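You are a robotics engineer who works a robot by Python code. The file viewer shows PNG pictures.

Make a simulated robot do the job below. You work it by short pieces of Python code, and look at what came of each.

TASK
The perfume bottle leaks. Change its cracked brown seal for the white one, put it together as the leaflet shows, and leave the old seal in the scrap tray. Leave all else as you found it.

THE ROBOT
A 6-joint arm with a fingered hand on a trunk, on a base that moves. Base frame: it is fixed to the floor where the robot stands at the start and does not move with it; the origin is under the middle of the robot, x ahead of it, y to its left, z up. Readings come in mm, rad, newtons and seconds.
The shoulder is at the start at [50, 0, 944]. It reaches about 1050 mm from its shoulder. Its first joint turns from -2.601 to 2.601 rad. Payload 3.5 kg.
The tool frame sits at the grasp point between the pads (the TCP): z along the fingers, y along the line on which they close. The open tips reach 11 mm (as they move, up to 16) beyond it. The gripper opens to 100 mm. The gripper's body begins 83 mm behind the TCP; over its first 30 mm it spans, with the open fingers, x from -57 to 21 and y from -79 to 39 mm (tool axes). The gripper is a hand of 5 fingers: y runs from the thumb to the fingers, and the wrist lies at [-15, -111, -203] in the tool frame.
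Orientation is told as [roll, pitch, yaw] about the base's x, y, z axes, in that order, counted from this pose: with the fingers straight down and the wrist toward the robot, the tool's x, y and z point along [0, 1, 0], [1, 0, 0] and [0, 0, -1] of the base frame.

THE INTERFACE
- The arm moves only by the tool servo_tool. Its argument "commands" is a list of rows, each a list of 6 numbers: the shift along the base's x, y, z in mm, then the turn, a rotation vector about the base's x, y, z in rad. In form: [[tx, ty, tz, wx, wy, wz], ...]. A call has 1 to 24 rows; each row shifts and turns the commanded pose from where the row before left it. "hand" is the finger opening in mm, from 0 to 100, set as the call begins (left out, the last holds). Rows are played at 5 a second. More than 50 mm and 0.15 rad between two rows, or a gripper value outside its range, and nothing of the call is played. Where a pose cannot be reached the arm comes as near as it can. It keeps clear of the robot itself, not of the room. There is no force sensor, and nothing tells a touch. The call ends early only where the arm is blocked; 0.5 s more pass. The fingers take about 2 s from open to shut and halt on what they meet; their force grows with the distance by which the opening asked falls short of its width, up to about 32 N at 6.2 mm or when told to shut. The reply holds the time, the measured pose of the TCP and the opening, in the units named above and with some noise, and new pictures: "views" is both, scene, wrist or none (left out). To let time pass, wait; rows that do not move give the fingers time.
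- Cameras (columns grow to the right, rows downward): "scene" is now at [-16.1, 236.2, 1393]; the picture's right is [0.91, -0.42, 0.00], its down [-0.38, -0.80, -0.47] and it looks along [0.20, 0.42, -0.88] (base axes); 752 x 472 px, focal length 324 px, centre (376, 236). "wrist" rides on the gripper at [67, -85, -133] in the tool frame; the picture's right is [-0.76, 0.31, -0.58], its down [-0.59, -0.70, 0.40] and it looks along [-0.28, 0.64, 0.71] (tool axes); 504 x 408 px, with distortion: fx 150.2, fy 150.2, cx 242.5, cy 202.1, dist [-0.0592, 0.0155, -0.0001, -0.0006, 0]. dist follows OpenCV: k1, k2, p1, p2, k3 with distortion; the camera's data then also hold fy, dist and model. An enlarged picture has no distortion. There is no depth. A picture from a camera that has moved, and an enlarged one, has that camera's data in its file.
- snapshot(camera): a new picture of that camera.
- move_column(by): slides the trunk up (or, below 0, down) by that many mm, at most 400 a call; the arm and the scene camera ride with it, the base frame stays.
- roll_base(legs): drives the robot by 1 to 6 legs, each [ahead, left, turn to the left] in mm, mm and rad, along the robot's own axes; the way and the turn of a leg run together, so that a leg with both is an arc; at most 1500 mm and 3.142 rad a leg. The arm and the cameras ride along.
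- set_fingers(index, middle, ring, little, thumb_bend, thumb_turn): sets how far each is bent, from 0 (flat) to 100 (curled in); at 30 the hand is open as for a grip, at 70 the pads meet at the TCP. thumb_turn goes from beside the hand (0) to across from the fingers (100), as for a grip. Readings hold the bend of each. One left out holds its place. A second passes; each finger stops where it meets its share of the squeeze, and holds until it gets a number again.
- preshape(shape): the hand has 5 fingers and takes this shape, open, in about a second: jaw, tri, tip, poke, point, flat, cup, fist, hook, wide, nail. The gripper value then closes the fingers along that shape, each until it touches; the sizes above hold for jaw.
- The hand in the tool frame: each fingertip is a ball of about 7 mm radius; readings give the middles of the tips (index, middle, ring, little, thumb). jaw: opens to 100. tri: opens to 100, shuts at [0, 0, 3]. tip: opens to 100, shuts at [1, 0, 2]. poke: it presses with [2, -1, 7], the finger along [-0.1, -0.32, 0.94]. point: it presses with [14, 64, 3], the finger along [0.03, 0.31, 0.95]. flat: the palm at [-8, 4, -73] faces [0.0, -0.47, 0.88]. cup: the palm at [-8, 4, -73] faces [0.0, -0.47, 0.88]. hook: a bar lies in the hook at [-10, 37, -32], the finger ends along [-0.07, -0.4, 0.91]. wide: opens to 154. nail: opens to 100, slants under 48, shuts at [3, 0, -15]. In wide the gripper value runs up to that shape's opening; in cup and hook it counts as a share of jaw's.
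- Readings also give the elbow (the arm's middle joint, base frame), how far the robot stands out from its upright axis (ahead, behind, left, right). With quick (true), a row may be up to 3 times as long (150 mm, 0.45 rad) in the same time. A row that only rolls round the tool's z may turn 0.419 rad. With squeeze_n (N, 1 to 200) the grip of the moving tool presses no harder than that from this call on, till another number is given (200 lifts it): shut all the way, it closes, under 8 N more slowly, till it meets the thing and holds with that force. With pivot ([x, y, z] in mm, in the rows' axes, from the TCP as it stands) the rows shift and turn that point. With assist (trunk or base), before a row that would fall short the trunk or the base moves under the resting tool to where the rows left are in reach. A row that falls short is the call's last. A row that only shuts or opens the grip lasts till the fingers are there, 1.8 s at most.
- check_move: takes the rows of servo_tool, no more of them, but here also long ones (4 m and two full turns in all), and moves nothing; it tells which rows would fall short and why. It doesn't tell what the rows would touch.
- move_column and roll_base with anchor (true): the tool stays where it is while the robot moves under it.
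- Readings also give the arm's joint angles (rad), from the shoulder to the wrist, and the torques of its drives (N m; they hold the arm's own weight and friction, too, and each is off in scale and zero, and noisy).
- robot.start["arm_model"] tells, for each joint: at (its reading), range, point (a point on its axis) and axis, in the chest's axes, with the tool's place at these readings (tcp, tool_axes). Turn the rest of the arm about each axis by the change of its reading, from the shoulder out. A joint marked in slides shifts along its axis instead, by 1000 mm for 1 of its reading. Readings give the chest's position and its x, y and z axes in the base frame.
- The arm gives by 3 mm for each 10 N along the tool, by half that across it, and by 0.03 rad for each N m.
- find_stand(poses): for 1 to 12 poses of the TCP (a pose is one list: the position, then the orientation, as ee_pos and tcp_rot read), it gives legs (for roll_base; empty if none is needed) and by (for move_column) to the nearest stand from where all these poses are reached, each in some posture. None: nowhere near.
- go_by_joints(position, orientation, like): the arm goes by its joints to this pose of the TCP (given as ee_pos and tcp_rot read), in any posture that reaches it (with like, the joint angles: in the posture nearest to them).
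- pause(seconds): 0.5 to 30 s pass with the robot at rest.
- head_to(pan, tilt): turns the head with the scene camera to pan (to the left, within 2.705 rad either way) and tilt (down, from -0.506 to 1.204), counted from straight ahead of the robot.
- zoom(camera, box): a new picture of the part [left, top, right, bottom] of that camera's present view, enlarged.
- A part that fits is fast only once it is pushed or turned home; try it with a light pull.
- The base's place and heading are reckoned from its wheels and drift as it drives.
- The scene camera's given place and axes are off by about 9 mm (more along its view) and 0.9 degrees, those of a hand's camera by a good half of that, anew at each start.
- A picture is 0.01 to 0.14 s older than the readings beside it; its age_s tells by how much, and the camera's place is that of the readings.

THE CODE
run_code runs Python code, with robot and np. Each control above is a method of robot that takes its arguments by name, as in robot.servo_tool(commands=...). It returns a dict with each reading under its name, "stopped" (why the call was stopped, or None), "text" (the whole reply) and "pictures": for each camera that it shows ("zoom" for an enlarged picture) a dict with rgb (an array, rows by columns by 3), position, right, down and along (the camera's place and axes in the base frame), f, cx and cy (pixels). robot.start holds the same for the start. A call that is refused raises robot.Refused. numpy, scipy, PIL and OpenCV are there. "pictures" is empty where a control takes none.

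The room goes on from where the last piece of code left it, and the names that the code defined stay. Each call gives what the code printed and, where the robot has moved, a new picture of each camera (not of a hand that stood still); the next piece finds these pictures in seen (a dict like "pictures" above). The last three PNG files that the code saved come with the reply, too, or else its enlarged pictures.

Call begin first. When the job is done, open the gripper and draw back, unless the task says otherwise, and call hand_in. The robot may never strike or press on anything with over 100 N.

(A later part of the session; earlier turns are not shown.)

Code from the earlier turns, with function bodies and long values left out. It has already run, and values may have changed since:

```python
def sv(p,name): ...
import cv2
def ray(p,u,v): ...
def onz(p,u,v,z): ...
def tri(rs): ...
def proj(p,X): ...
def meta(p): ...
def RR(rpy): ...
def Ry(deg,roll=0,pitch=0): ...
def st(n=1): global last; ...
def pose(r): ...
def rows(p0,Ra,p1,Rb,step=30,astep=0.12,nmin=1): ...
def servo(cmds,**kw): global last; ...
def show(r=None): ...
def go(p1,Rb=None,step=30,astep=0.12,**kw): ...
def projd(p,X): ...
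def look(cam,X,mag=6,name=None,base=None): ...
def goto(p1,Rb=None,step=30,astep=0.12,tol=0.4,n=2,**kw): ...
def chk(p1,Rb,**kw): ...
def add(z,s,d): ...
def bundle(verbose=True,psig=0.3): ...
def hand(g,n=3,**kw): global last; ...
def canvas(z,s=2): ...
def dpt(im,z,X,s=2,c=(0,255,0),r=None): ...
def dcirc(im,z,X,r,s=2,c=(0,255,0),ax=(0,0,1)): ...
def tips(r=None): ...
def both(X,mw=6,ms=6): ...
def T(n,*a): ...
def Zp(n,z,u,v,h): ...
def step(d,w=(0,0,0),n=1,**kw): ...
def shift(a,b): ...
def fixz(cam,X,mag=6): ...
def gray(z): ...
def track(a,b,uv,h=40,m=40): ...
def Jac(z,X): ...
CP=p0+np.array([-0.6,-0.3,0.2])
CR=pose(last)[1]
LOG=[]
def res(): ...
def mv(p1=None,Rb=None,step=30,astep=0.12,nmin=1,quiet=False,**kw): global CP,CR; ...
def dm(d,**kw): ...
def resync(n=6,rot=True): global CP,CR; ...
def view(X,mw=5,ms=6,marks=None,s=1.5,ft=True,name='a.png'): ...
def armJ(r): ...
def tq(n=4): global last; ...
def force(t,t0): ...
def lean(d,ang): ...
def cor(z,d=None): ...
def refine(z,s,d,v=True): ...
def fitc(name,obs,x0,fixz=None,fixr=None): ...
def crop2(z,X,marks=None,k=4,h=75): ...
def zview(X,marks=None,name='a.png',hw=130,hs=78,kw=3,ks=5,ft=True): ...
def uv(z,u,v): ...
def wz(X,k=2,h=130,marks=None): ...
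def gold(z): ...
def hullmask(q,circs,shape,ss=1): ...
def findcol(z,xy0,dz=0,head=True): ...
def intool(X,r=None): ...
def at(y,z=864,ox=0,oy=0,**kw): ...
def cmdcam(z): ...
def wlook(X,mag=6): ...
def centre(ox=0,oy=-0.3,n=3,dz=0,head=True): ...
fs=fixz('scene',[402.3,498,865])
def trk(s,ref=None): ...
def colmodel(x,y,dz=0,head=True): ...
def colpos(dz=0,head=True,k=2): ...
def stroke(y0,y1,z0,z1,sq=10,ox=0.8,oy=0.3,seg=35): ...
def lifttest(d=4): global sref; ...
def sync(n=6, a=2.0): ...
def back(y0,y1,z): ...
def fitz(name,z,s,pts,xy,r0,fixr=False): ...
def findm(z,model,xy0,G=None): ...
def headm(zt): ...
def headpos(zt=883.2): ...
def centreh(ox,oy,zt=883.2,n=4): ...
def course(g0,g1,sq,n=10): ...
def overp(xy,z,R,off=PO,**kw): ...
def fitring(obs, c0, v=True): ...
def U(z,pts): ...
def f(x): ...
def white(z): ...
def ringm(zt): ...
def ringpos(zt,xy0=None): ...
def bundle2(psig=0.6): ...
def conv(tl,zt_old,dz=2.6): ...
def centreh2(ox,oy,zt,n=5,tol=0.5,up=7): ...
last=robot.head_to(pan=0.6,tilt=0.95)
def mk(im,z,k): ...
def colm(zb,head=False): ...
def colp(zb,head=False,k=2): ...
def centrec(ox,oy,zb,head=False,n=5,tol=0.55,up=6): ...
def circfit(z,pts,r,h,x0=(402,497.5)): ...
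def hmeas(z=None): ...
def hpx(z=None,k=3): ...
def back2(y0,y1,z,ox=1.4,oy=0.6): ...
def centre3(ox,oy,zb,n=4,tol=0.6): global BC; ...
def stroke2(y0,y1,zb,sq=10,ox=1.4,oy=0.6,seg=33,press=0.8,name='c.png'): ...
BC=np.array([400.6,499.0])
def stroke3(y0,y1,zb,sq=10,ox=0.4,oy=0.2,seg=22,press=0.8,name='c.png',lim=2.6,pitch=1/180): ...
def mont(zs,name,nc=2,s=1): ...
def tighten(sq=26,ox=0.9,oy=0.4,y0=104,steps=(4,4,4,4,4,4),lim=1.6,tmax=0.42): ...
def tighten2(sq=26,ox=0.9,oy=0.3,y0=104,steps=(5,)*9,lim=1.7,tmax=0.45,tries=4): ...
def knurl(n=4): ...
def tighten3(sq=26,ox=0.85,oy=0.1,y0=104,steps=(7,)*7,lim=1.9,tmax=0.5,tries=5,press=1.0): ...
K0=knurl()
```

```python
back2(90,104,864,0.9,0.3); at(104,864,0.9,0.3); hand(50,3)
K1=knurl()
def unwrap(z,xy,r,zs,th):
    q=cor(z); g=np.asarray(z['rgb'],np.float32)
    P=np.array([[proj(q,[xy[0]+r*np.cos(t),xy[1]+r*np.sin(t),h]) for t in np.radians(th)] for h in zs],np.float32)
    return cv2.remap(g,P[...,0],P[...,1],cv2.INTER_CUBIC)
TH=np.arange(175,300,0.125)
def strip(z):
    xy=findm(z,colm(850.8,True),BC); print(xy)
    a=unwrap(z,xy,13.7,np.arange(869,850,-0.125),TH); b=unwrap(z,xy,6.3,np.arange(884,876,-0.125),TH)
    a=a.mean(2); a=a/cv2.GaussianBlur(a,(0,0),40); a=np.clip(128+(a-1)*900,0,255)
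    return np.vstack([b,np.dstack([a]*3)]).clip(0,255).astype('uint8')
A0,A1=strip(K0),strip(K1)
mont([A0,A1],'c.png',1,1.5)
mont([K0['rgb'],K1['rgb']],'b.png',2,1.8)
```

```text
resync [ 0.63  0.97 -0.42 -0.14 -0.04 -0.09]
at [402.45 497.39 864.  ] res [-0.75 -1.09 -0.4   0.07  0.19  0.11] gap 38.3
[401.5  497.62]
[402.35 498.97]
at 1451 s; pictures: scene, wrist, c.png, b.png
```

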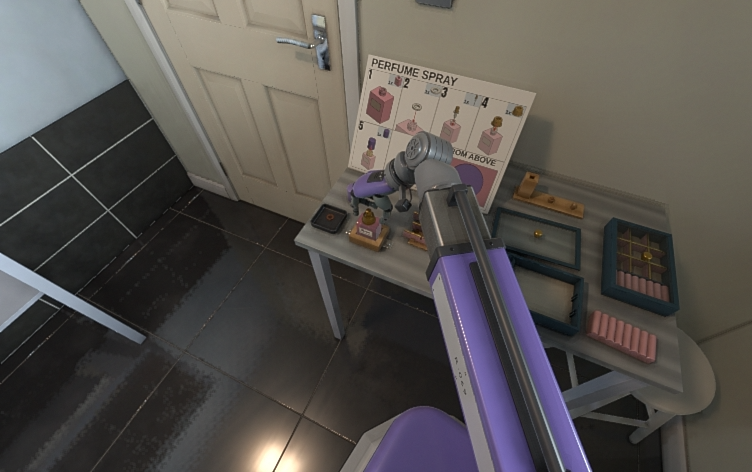

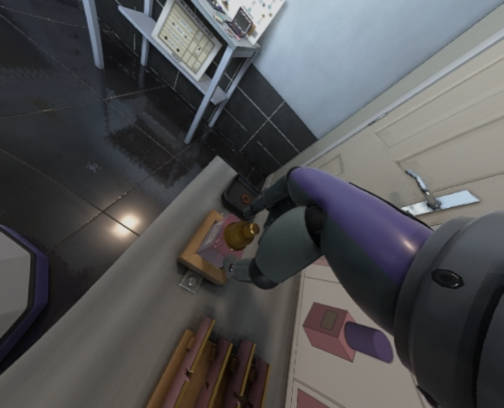

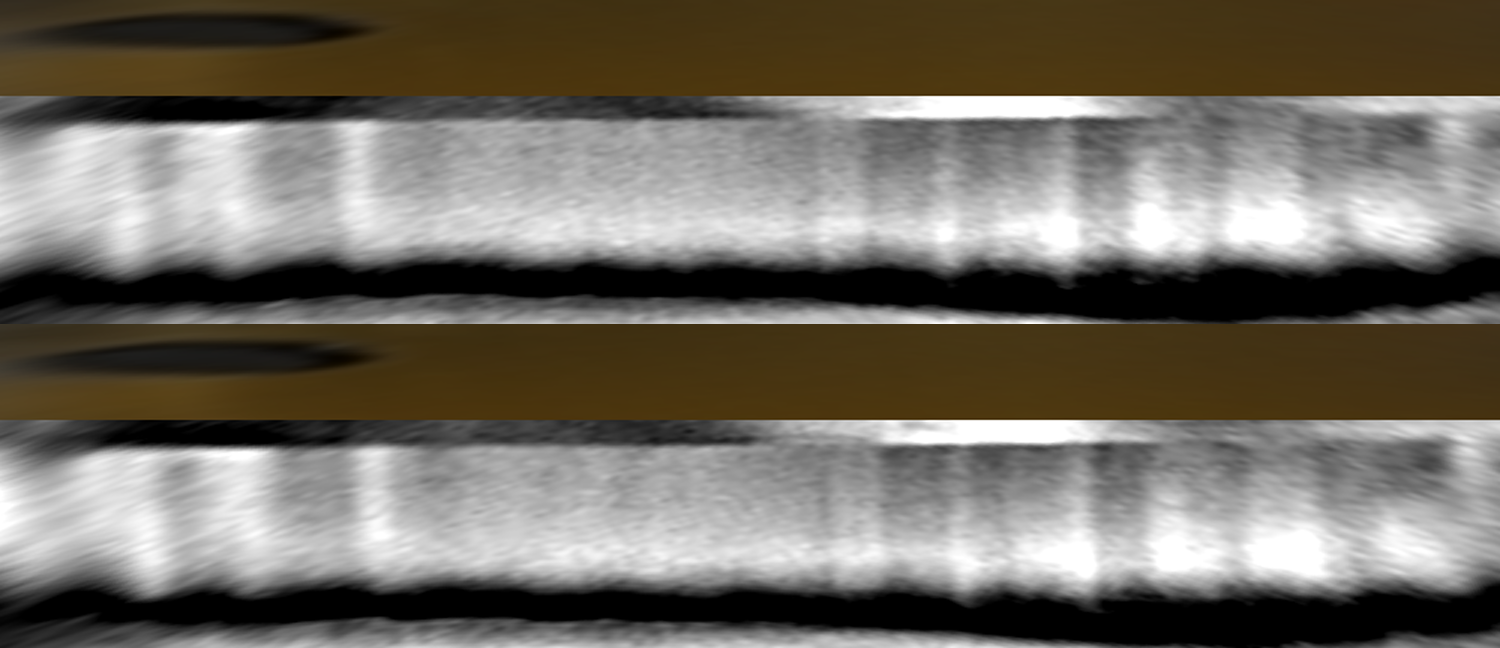

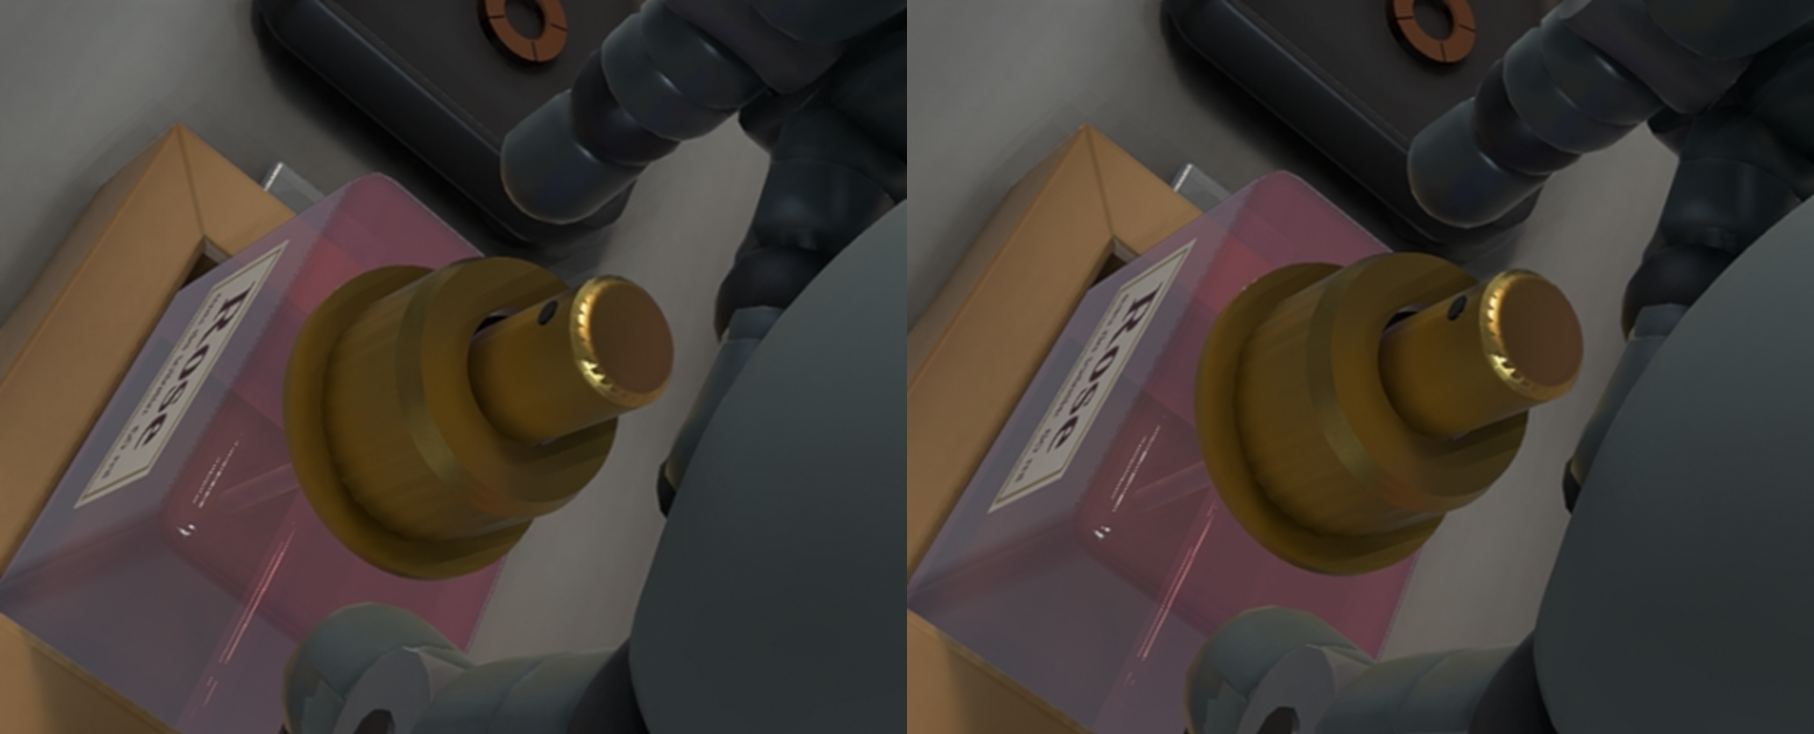

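```python
def tighten4(sq=200,ox=0.85,oy=0.1,y0=104,steps=(4,)*7,lim=2.2,tmax=0.5,tries=5,press=2.5,gmax=18):
    zb=850.8; z0=zb+13.2
    for k in range(tries):
        at(y0+5,z0,ox,oy,quiet=True); at(y0,z0,ox,oy,quiet=True); hand(38,3,squeeze_n=sq)
        xy,tl,im=centre3(ox,oy,zb,n=6,tol=0.35)
        t0=tq(2)
        hand(0,2,squeeze_n=sq);hand(0,1)
        xy,tl0,im=colp(zb,True); print('grip',tl0,last['finger_gap'],last['fingertips'][0],last['fingertips'][4],last['fingers'] if 'fingers' in last else ''); ims=[im]
        if abs(tl0[0]-1.0)<1.0 and (last['finger_gap']<gmax or k>=2): break
        hand(34,2); hand(42,2)
    else: return None
    y=y0
    for d in (0,)+tuple(steps):
        y-=d; at(y,z0-press,ox,oy,quiet=True); t=np.array(last['joint torques']); F=force(t,t0)
        xy,tl,im=colp(zb,True); print(y,tl,last['finger_gap'],last['fingertips'][0],last['fingertips'][4],F,np.round(t[6]-t0[6],2),np.round(LOG[-1][5],2)); ims.append(im)
        if last['finger_gap']<9 or abs(tl[0]-1.0)>lim or abs(F[5])>tmax: print('stop'); break
    t1=tq(2); hand(34,2); hand(42,2); t2=tq(3); print('held load',force(t1,t2),t1-t2)
    mont(ims,'c.png',4,1); return y
print(last['text'])
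y=tighten4()
back2(y or 104,104,864,0.9,0.3); at(104,864,0.9,0.3); hand(50,3)
K2=knurl(); A2=strip(K2); mont([A1,A2],'b.png',1,1.5)
```

```text
time: 1451.0
ee_pos: [401.7, 496.5, 863.5]
tcp_rot: [0.003, -0.002, 1.817]
finger_gap: 51.6
shape: tip
bend: [49.0, 91.0, 94.0, 96.0, 51.0, 100.0]
fingertips: [[0.2, 31.6, 4.0], [-8.1, -11.8, -31.7], [-23.2, -16.5, -40.3], [-33.3, -16.2, -49.0], [0.5, -32.5, 2.8]]
joint angles: [-0.782, 1.703, 0.0, 0.08, 0.562, -1.372, -1.054]
joint torques: [-2.24, 21.51, 0.32, 4.34, 0.82, 0.43, 0.08]
elbow: [374.4, 320.0, 1053.2]
joints allow a turn about the tool's z of: [2.793, -0.175]
trunk travel left (down, up): [-489.0, 221.0]
robot x, y, heading: [2.5, -2.8, 0.0]
stands out: [502.0, 310.0, 542.0, 310.0]
chest position: [-0.6, 1.2, 992.7]
chest axes: [[1.0, 0.0, -0.0003], [0.0, 1.0, -0.0017], [0.0003, 0.0017, 1.0]]
head pan, tilt: [0.6, 0.951]
 collar [402.   499.08] [-0.02  1.54]
 collar [402.3  498.52] [ 0.61 -0.36]
 collar [402.2  498.25] [ 0.95 -0.28]
 collar [402.54 498.12] [ 0.57 -0.22]
grip [-0.01  2.73] 21.3 [1.3, 17.1, 3.3] [-1.3, -16.6, 2.1] 
 collar [402.39 499.12] [0.47 0.79]
 collar [402.72 498.66] [ 0.61 -0.36]
 collar [401.47 498.68] [1.99 0.29]
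 collar [401.66 498.82] [0.97 0.24]
grip [0.23 1.96] 21.8 [0.8, 17.5, 2.9] [0.2, -17.3, 1.9] 
 collar [402.66 498.47] [ 0.08 -0.34]
 collar [401.73 498.8 ] [1.6  0.61]
 collar [401.18 498.32] [ 1.72 -0.09]
 collar [401.42 498.19] [ 0.91 -0.13]
grip [0.25 0.42] 18.9 [0.7, 16.0, 2.9] [-0.9, -17.4, 2.1] 
104 [ 0.98 -0.43] 18.9 [0.7, 16.0, 2.9] [-0.9, -17.4, 2.1] [ 0.15  2.31 -6.62 -0.02  0.01  0.04] -0.09 0.05
100 [ 0.87 -0.35] 18.9 [0.7, 16.0, 2.9] [-2.3, -18.3, 1.6] [ 2.04  3.21 -6.77  0.01 -0.02 -0.07] -0.06 0.27
96 [ 0.7  -0.43] 18.9 [0.7, 16.0, 2.9] [-2.4, -18.5, 2.6] [ 2.3   3.47 -7.47  0.02  0.   -0.1 ] -0.02 0.37
92 [ 0.32 -0.49] 19.0 [0.7, 16.0, 2.9] [-2.4, -18.5, 2.6] [ 3.13  4.45 -8.65 -0.04  0.09 -0.12] 0.05 0.65
88 [ 7.95 -0.08] 18.7 [1.0, 11.9, 2.1] [2.5, -13.8, 2.4] [-11.95   1.1   -6.78   0.16   0.01   0.01] 0.33 0.18
stop
held load [-13.63  -0.09  -5.67   0.07   0.05  -0.01] [ -6.15  -4.99  -0.09 -10.46   1.81  -2.64   0.43]
resync [-0.38 -0.5   0.47  0.15 -0.21 -0.11]
at [402.37 498.36 864.  ] res [-0.07  1.04  0.4   0.11 -0.21 -0.07] gap 37.5
[402.42 499.24]
at 1502 s; pictures: scene, wrist, c.png, b.png
```

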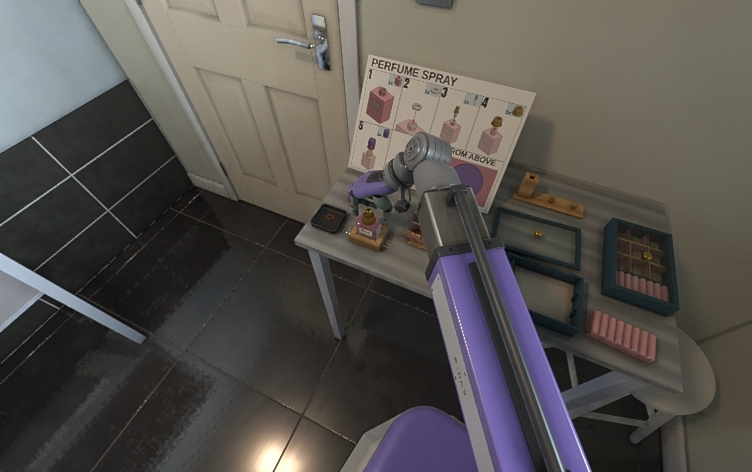

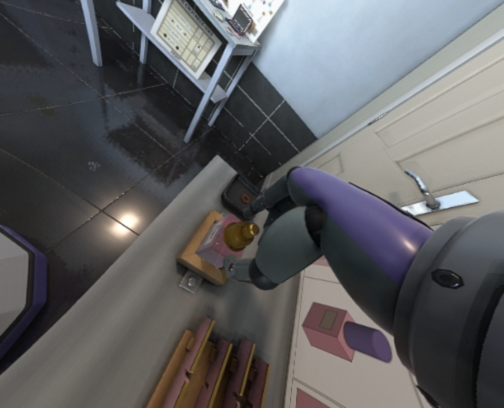

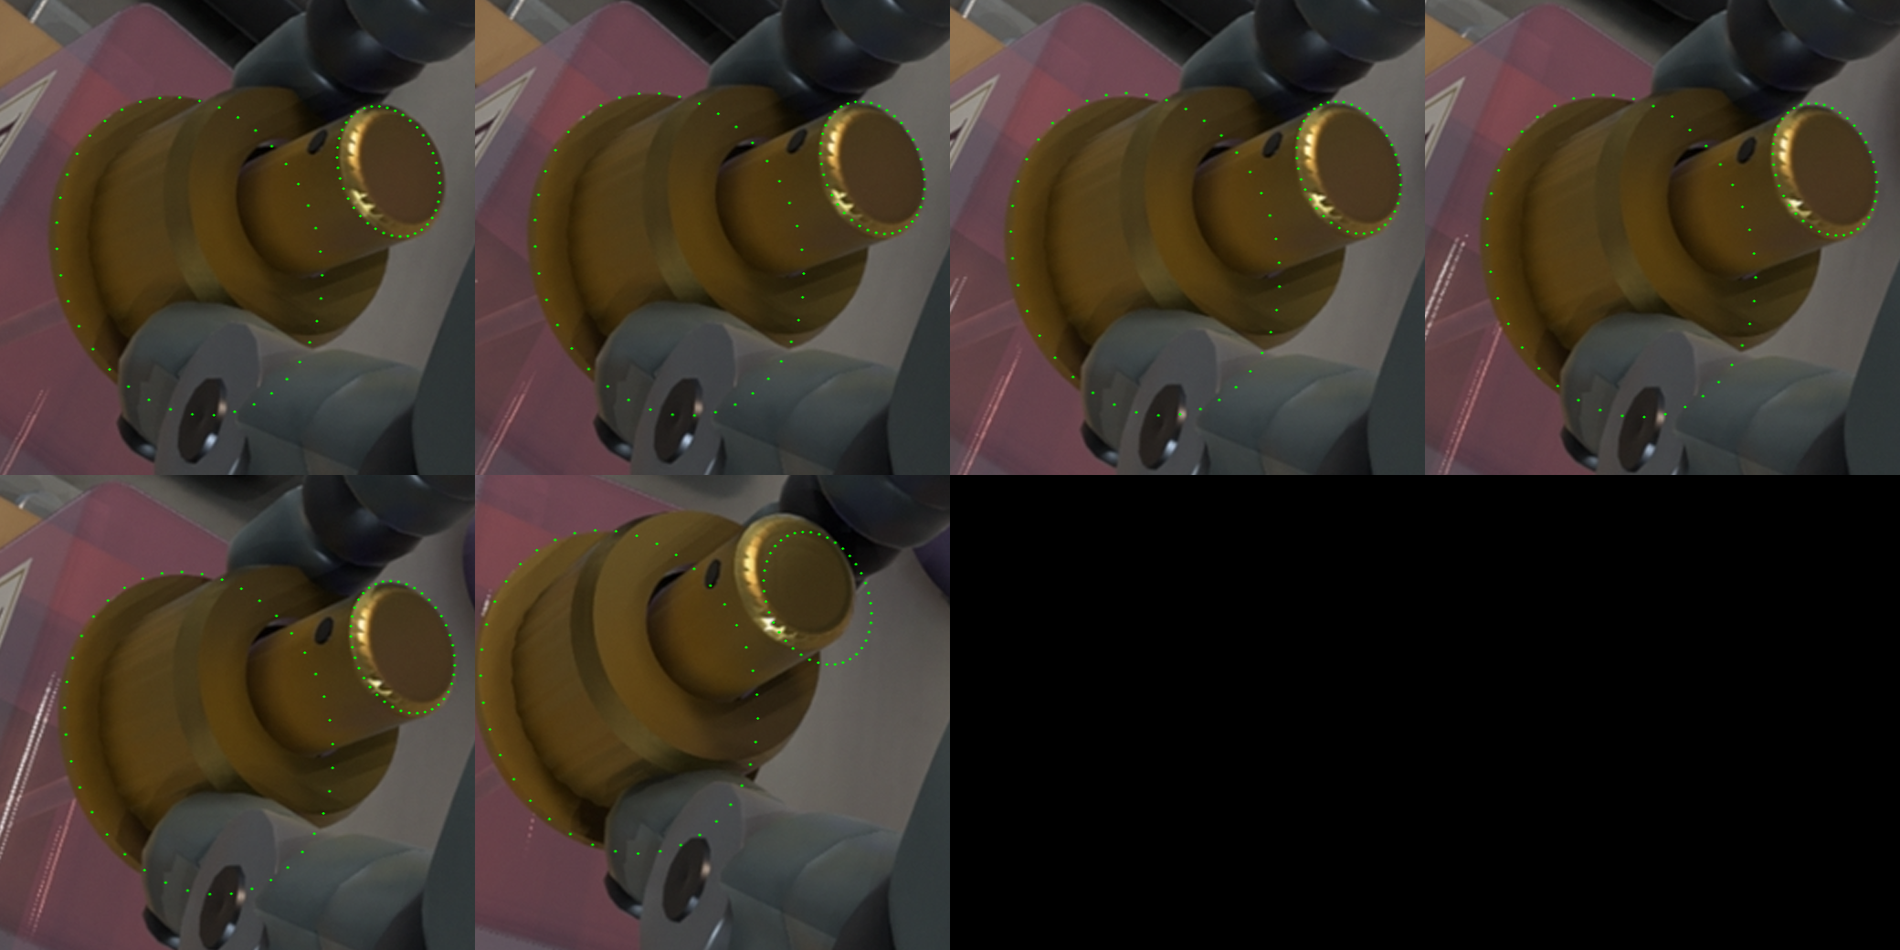

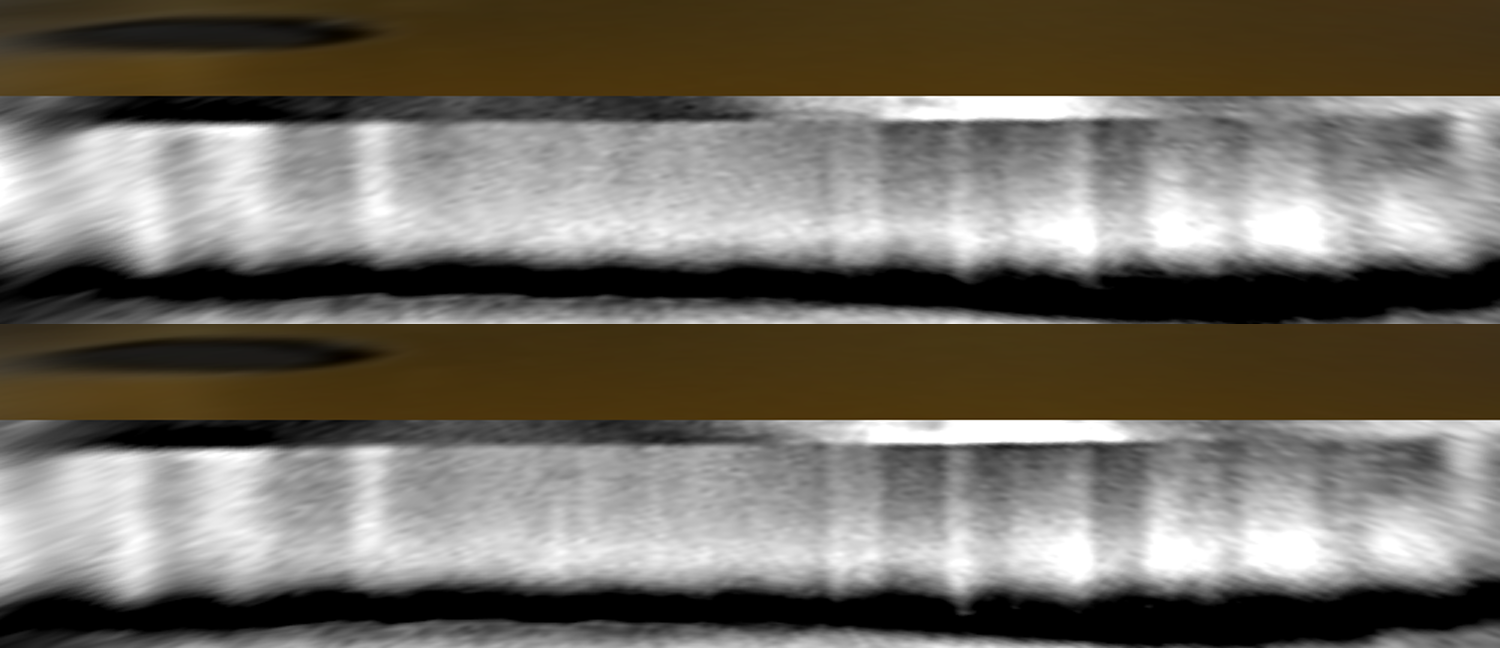

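```python
LOG.clear()
mv([CP[0],CP[1],905],Ry(101),step=10); mv([CP[0],CP[1],925])
z=fs(); print(hpx(z))
def mk(im,z,k):
    for zz in np.arange(850,890,5): dpt(im,z,[401.6,497.9,zz],s=k,c=(255,0,0))
w,s=zview([402,497.5,845],mk,ft=False,hw=200,hs=130,kw=2,ks=3)
print(w['crop'],s['crop'])
```

```text
at [402.37 498.36 905.  ] res [-0.07  0.84 -0.1   0.1   0.08  0.18] gap 51.7
at [402.37 498.36 925.  ] res [-0.27 -0.66 -0.6   0.09  0.13  0.36] gap 51.7
(np.int64(308), np.int64(545), np.int64(853))
((np.int64(102), np.int64(21)), 2, 0) ((np.int64(739), np.int64(304)), 3, 800)
at 1504 s; pictures: scene, wrist, a.png
```

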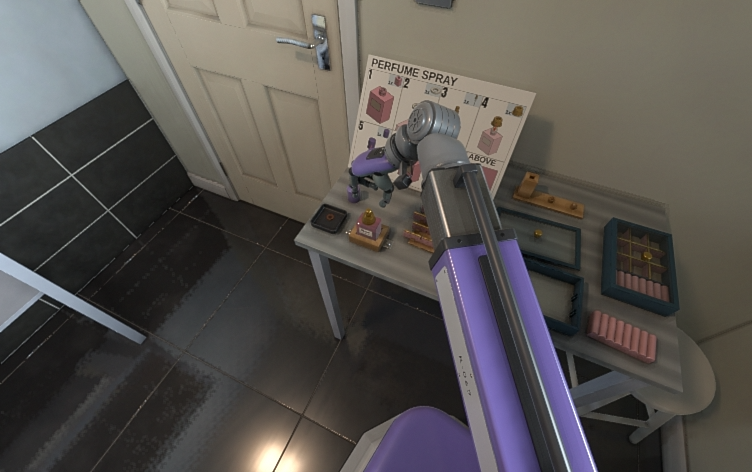

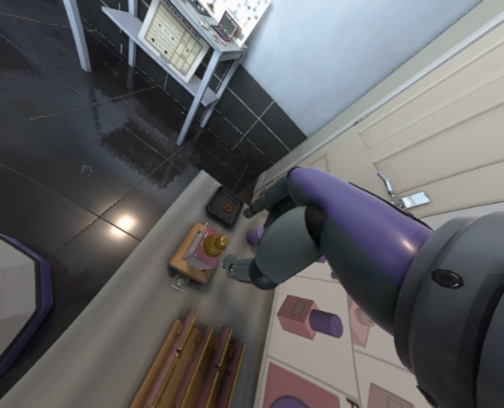

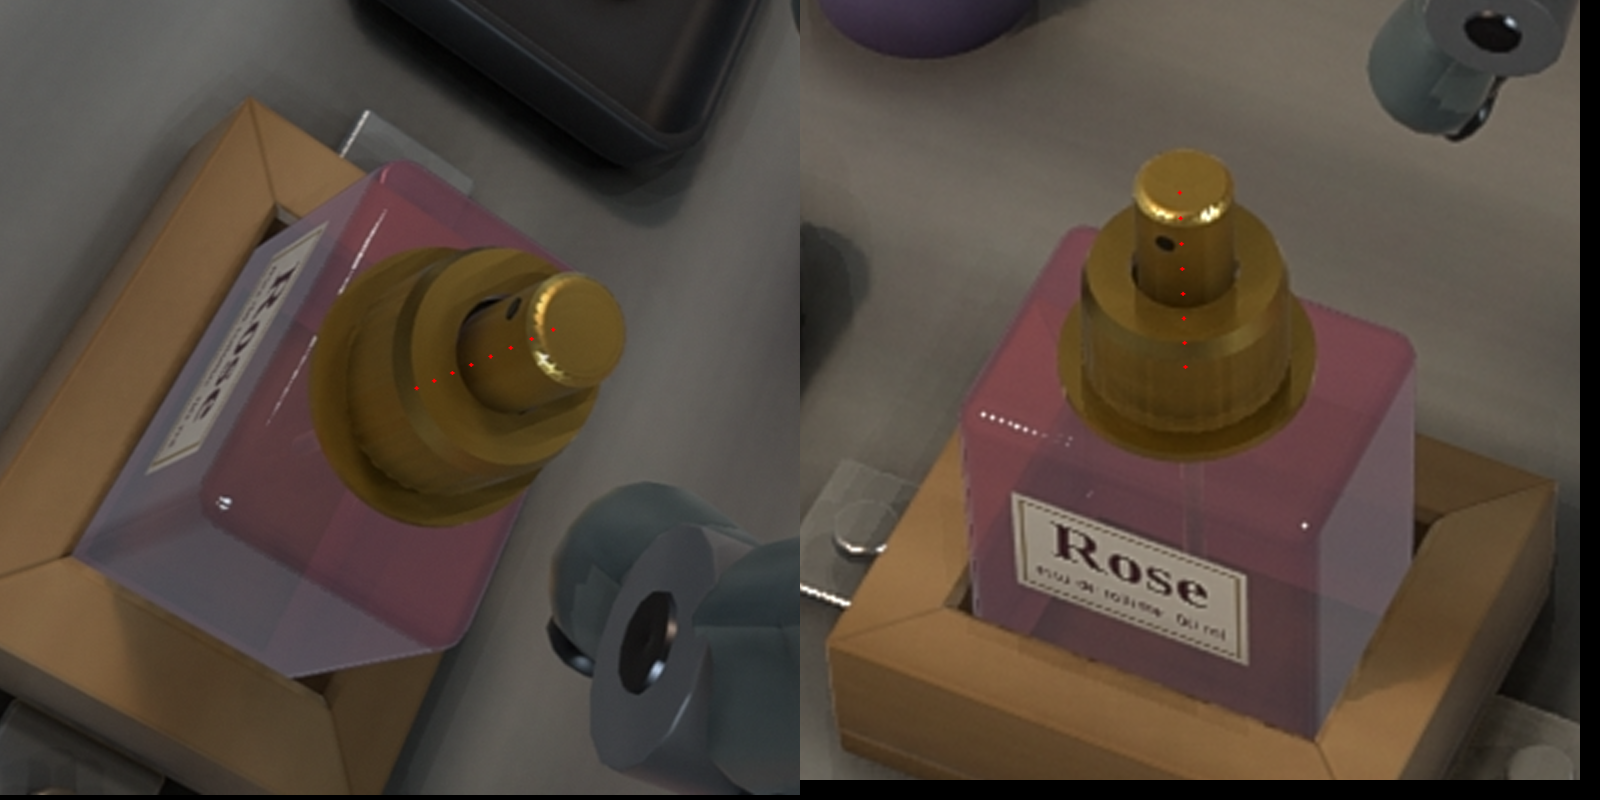

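```python
HEAD=T('head',uv(w,579,328),uv(s,1184,185))
mv([440,550,930],Ry(101)); 
last=robot.preshape(shape='tri'); hand(62,3,squeeze_n=22)
mv([485,610,900]); mv([485,610,870]); mv([485,610,850],step=10)
resync(5)
mv([485,610,848],Ry(101))
w,s=zview([485,610,818],None,hw=170,hs=100,kw=2,ks=4)
print(w['crop'],s['crop'],last['fingertips'])
```

```text
head [404.09 499.85 883.8 ] [0.9 0.9]
at [440. 550. 930.] res [-0.8  -0.2  -1.5  -0.04  0.22  0.36] gap 51.7
at [485. 610. 900.] res [-3.    1.3  -1.7   0.07  0.25  0.36] gap 64.6
at [485. 610. 870.] res [-1.8   0.   -3.1   0.09  0.13  0.36] gap 64.6
at [485. 610. 850.] res [-0.4   0.1  -1.6   0.09  0.13  0.36] gap 64.6
resync [-1.25  0.11 -1.7   0.06  0.18  0.36]
at [485. 610. 848.] res [ 1.6  -1.2   0.1   0.07  0.25 -0.27] gap 64.6
((np.int64(161), np.int64(90)), 2, 0) ((np.int64(1124), np.int64(529)), 4, 680) [[9.7, 38.4, 3.8], [-7.6, 38.6, 3.8], [-24.4, -16.9, -40.5], [-33.6, -16.4, -48.0], [0.1, -39.3, 3.3]]
at 1511 s; pictures: scene, wrist, a.png
```

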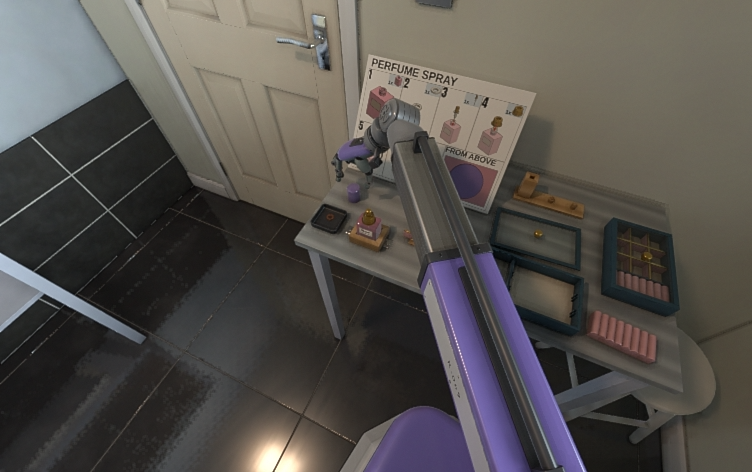

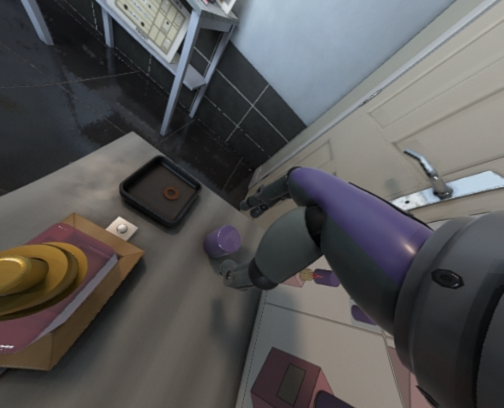

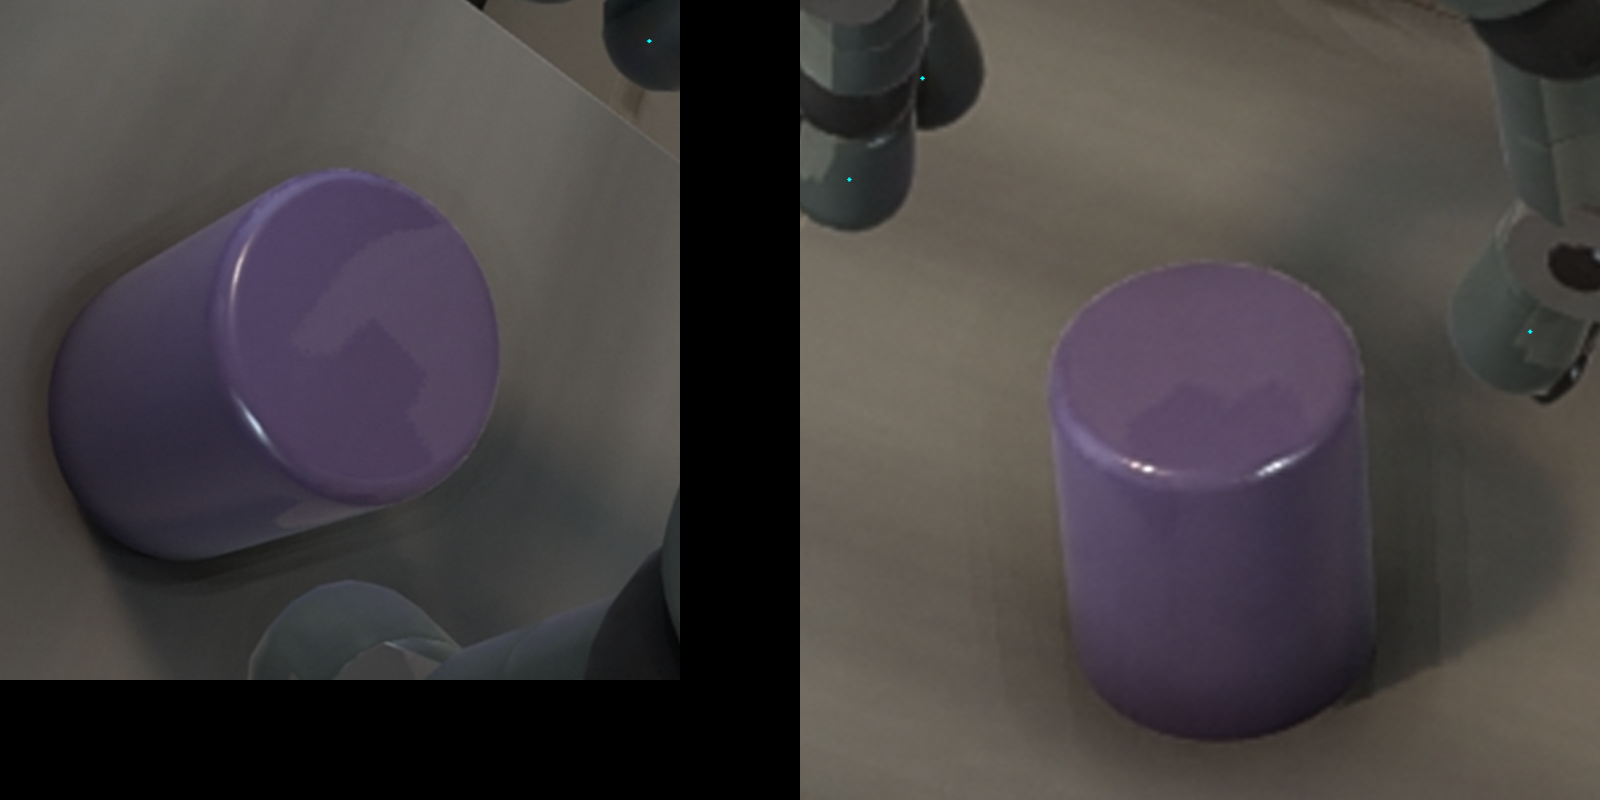

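```python
def purple(z):
    h=cv2.cvtColor(np.asarray(z['rgb']).astype('uint8'),cv2.COLOR_RGB2HSV).astype(float)
    return np.clip((h[...,1]-35)/25,0,1)*((h[...,0]>118)&(h[...,0]<155))
def capm(zb): return lambda x,y:[[((x,y,zb),16.8),((x,y,zb+40),17.0),((x,y,zb+42),15.2)]]
def capp(zb,k=1.5,mag=4):
    w=wlook([*CP[:2],zb+21],mag); xy=findm(w,capm(zb),CP[:2],purple(w))
    def m(im,z,k):
        dcirc(im,z,[*xy,zb],16.8,k); dcirc(im,z,[*xy,zb+42],15.2,k)
    im=canvas(w,2); m(im,w,2)
    return xy,(CR.T@(np.r_[xy,CP[2]]-CP))[:2],im
c=T('cap top',uv(w,363,333),uv(s,1206,367))
xy,tl,im0=capp(781.5); print(xy,tl)
overp(xy,825,Ry(101),off=(1.0,1.0),step=10); dm([0,0,-18],step=5)
hand(50,3)
xy,tl,im=capp(781.5); print(xy,tl)
mont([im0,im],'b.png',2,0.8)
w,s=zview([*xy,805],None,hw=190,hs=100,kw=2,ks=4)
print(last['fingertips'])
```

```text
cap top [477.25 590.07 846.24] [5.2 5.2]
[484.   610.85] [0.82 1.03]
at [485.17 610.06 825.  ] res [ 1.33  0.24  1.8   0.02  0.18 -0.1 ] gap 64.6
at [485.17 610.06 807.  ] res [ 1.63 -1.66  0.4   0.02  0.18 -0.1 ] gap 64.6
[482.02 610.91] [2.93 1.44]
[[7.5, 32.3, 4.0], [-9.3, 32.3, 3.9], [-23.4, -16.8, -41.5], [-34.0, -15.3, -49.0], [0.6, -32.7, 3.3]]
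at 1516 s; pictures: scene, wrist, b.png, a.png
```

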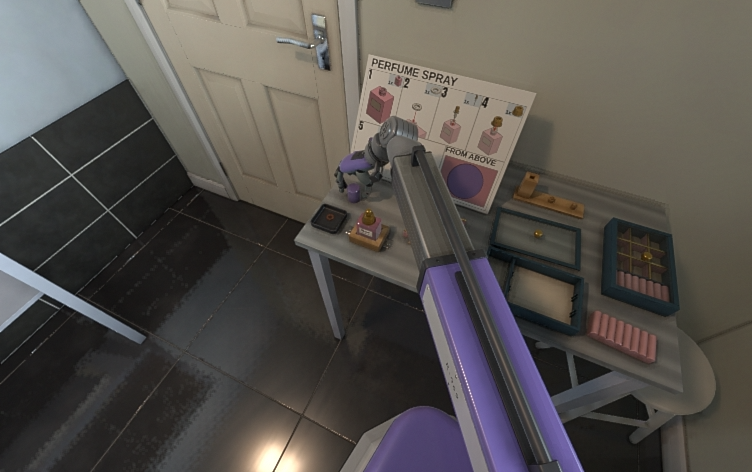

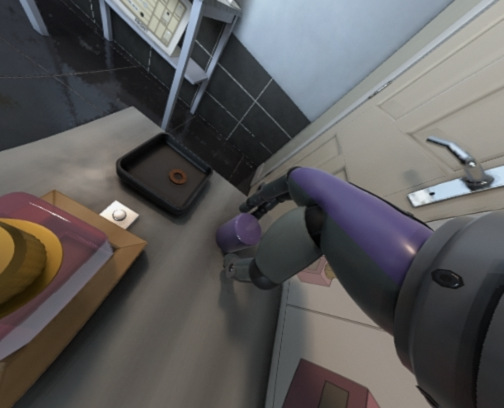

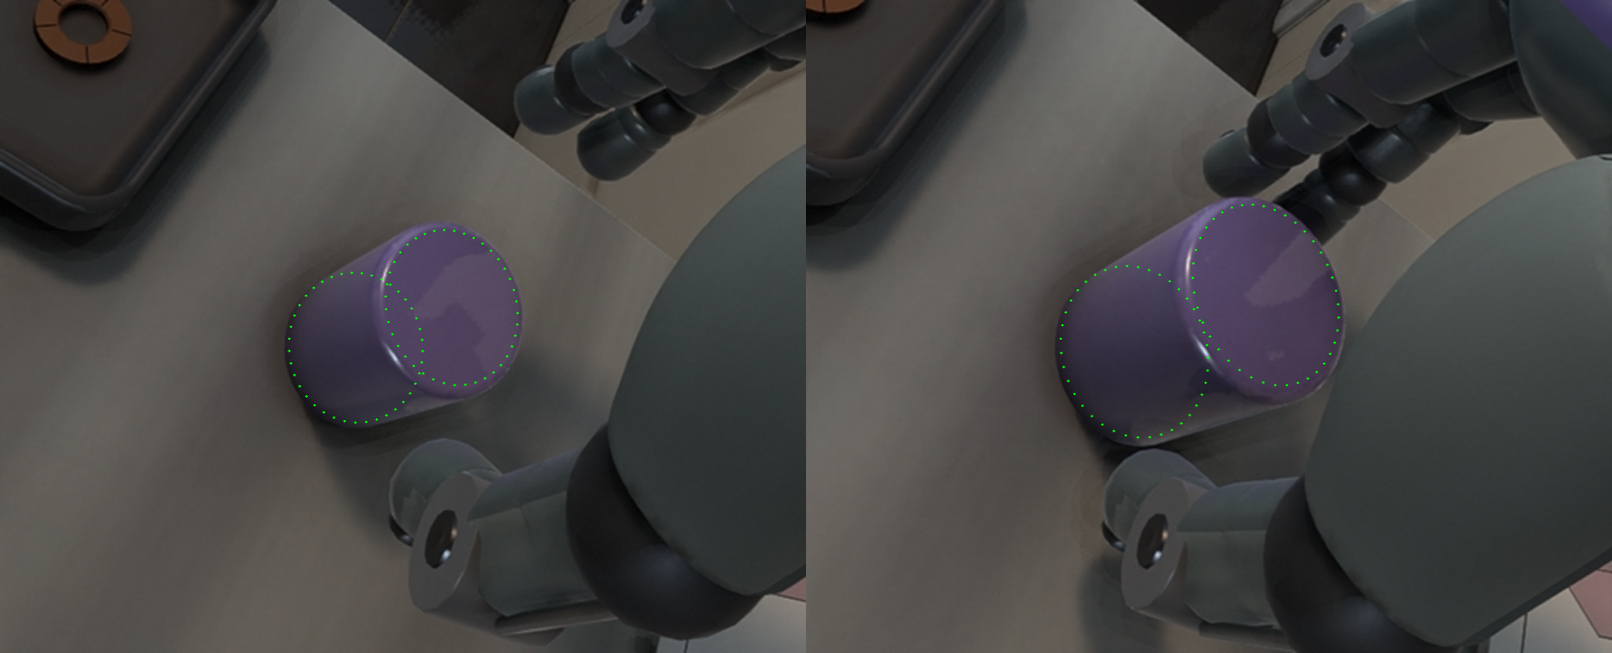

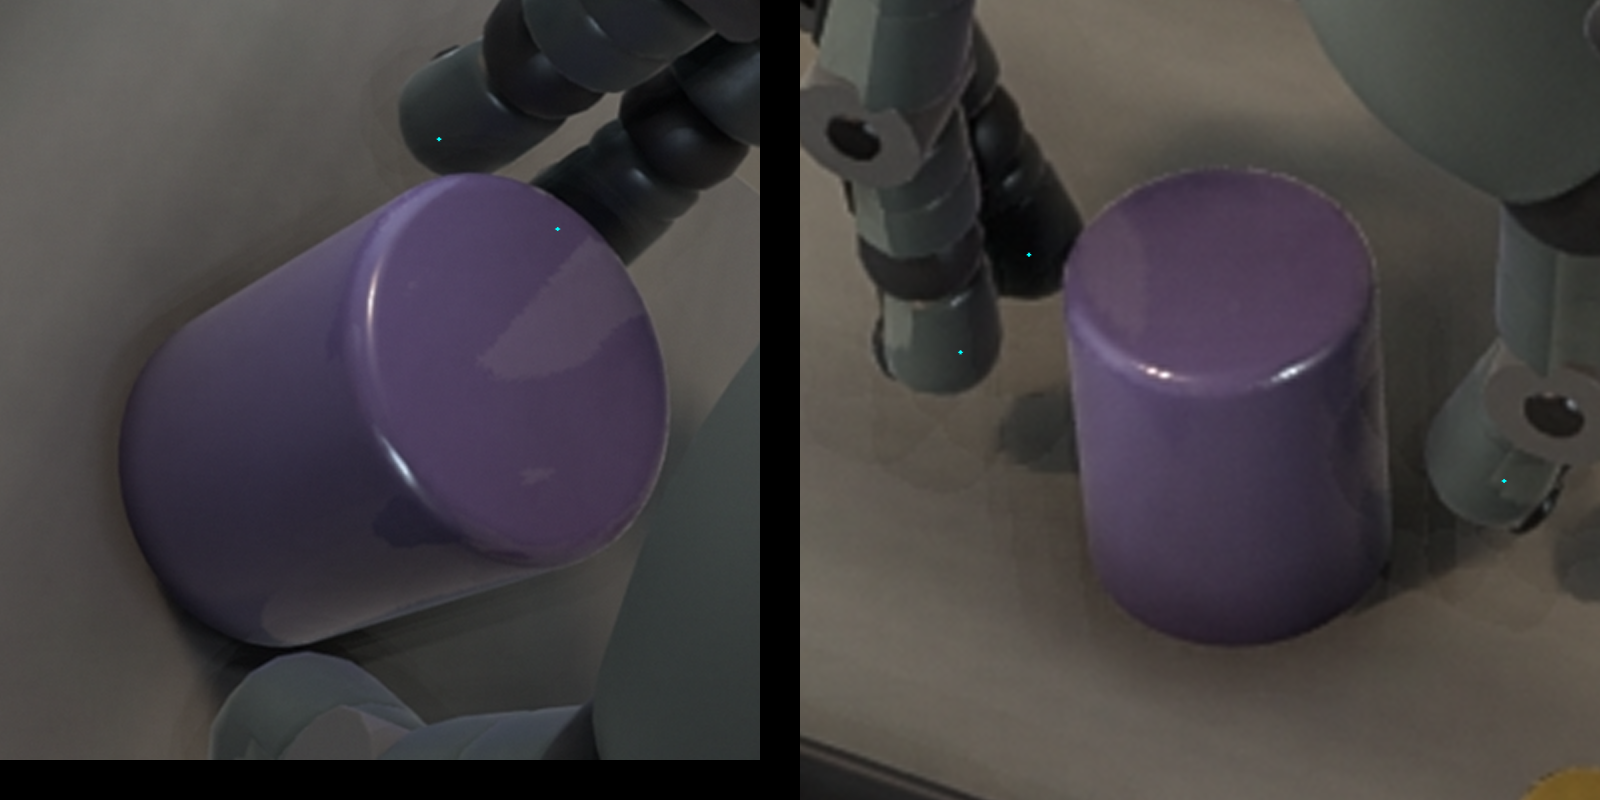

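```python
d=CR[:,0]*2.0
dm(d+[0,0,4]); dm([0,0,-6],step=3)
xy,tl,im0=capp(781.5); print(xy,tl)
t0=tq(2)
hand(28,3,squeeze_n=22); hand(28,2)
print(last['finger_gap'],last['fingertips'],force(tq(2),t0))
xy,tl,im1=capp(781.5); print(xy,tl)
dm([0,0,12],step=4)
xy,tl,im2=capp(793.5); print(xy,tl,last['finger_gap'])
mont([im1,im2],'b.png',2,0.8)
w,s=zview([*xy,815],None,hw=200,hs=100,kw=2,ks=4)
```

```text
at [483.21 609.68 811.  ] res [ 2.19 -1.18 -0.1  -0.02  0.11 -0.1 ] gap 49.7
at [483.21 609.68 805.  ] res [ 2.39  0.02  2.1  -0.03  0.17 -0.1 ] gap 49.7
[481.71 610.53] [1.31 1.12]
28.7 [[9.0, 21.4, 4.1], [-8.5, 19.9, 3.6], [-22.5, -19.0, -53.1], [-31.7, -17.0, -60.7], [-0.4, -21.1, 2.7]] [-0.02  0.31 -0.34  0.03 -0.03  0.04]
[481.06 611.03] [1.85 1.74]
at [483.21 609.68 817.  ] res [ 2.39 -0.08  1.   -0.02  0.11 -0.1 ] gap 29.3
[480.86 610.68] [2.12 1.43] 29.3
at 1523 s; pictures: scene, wrist, b.png, a.png
```

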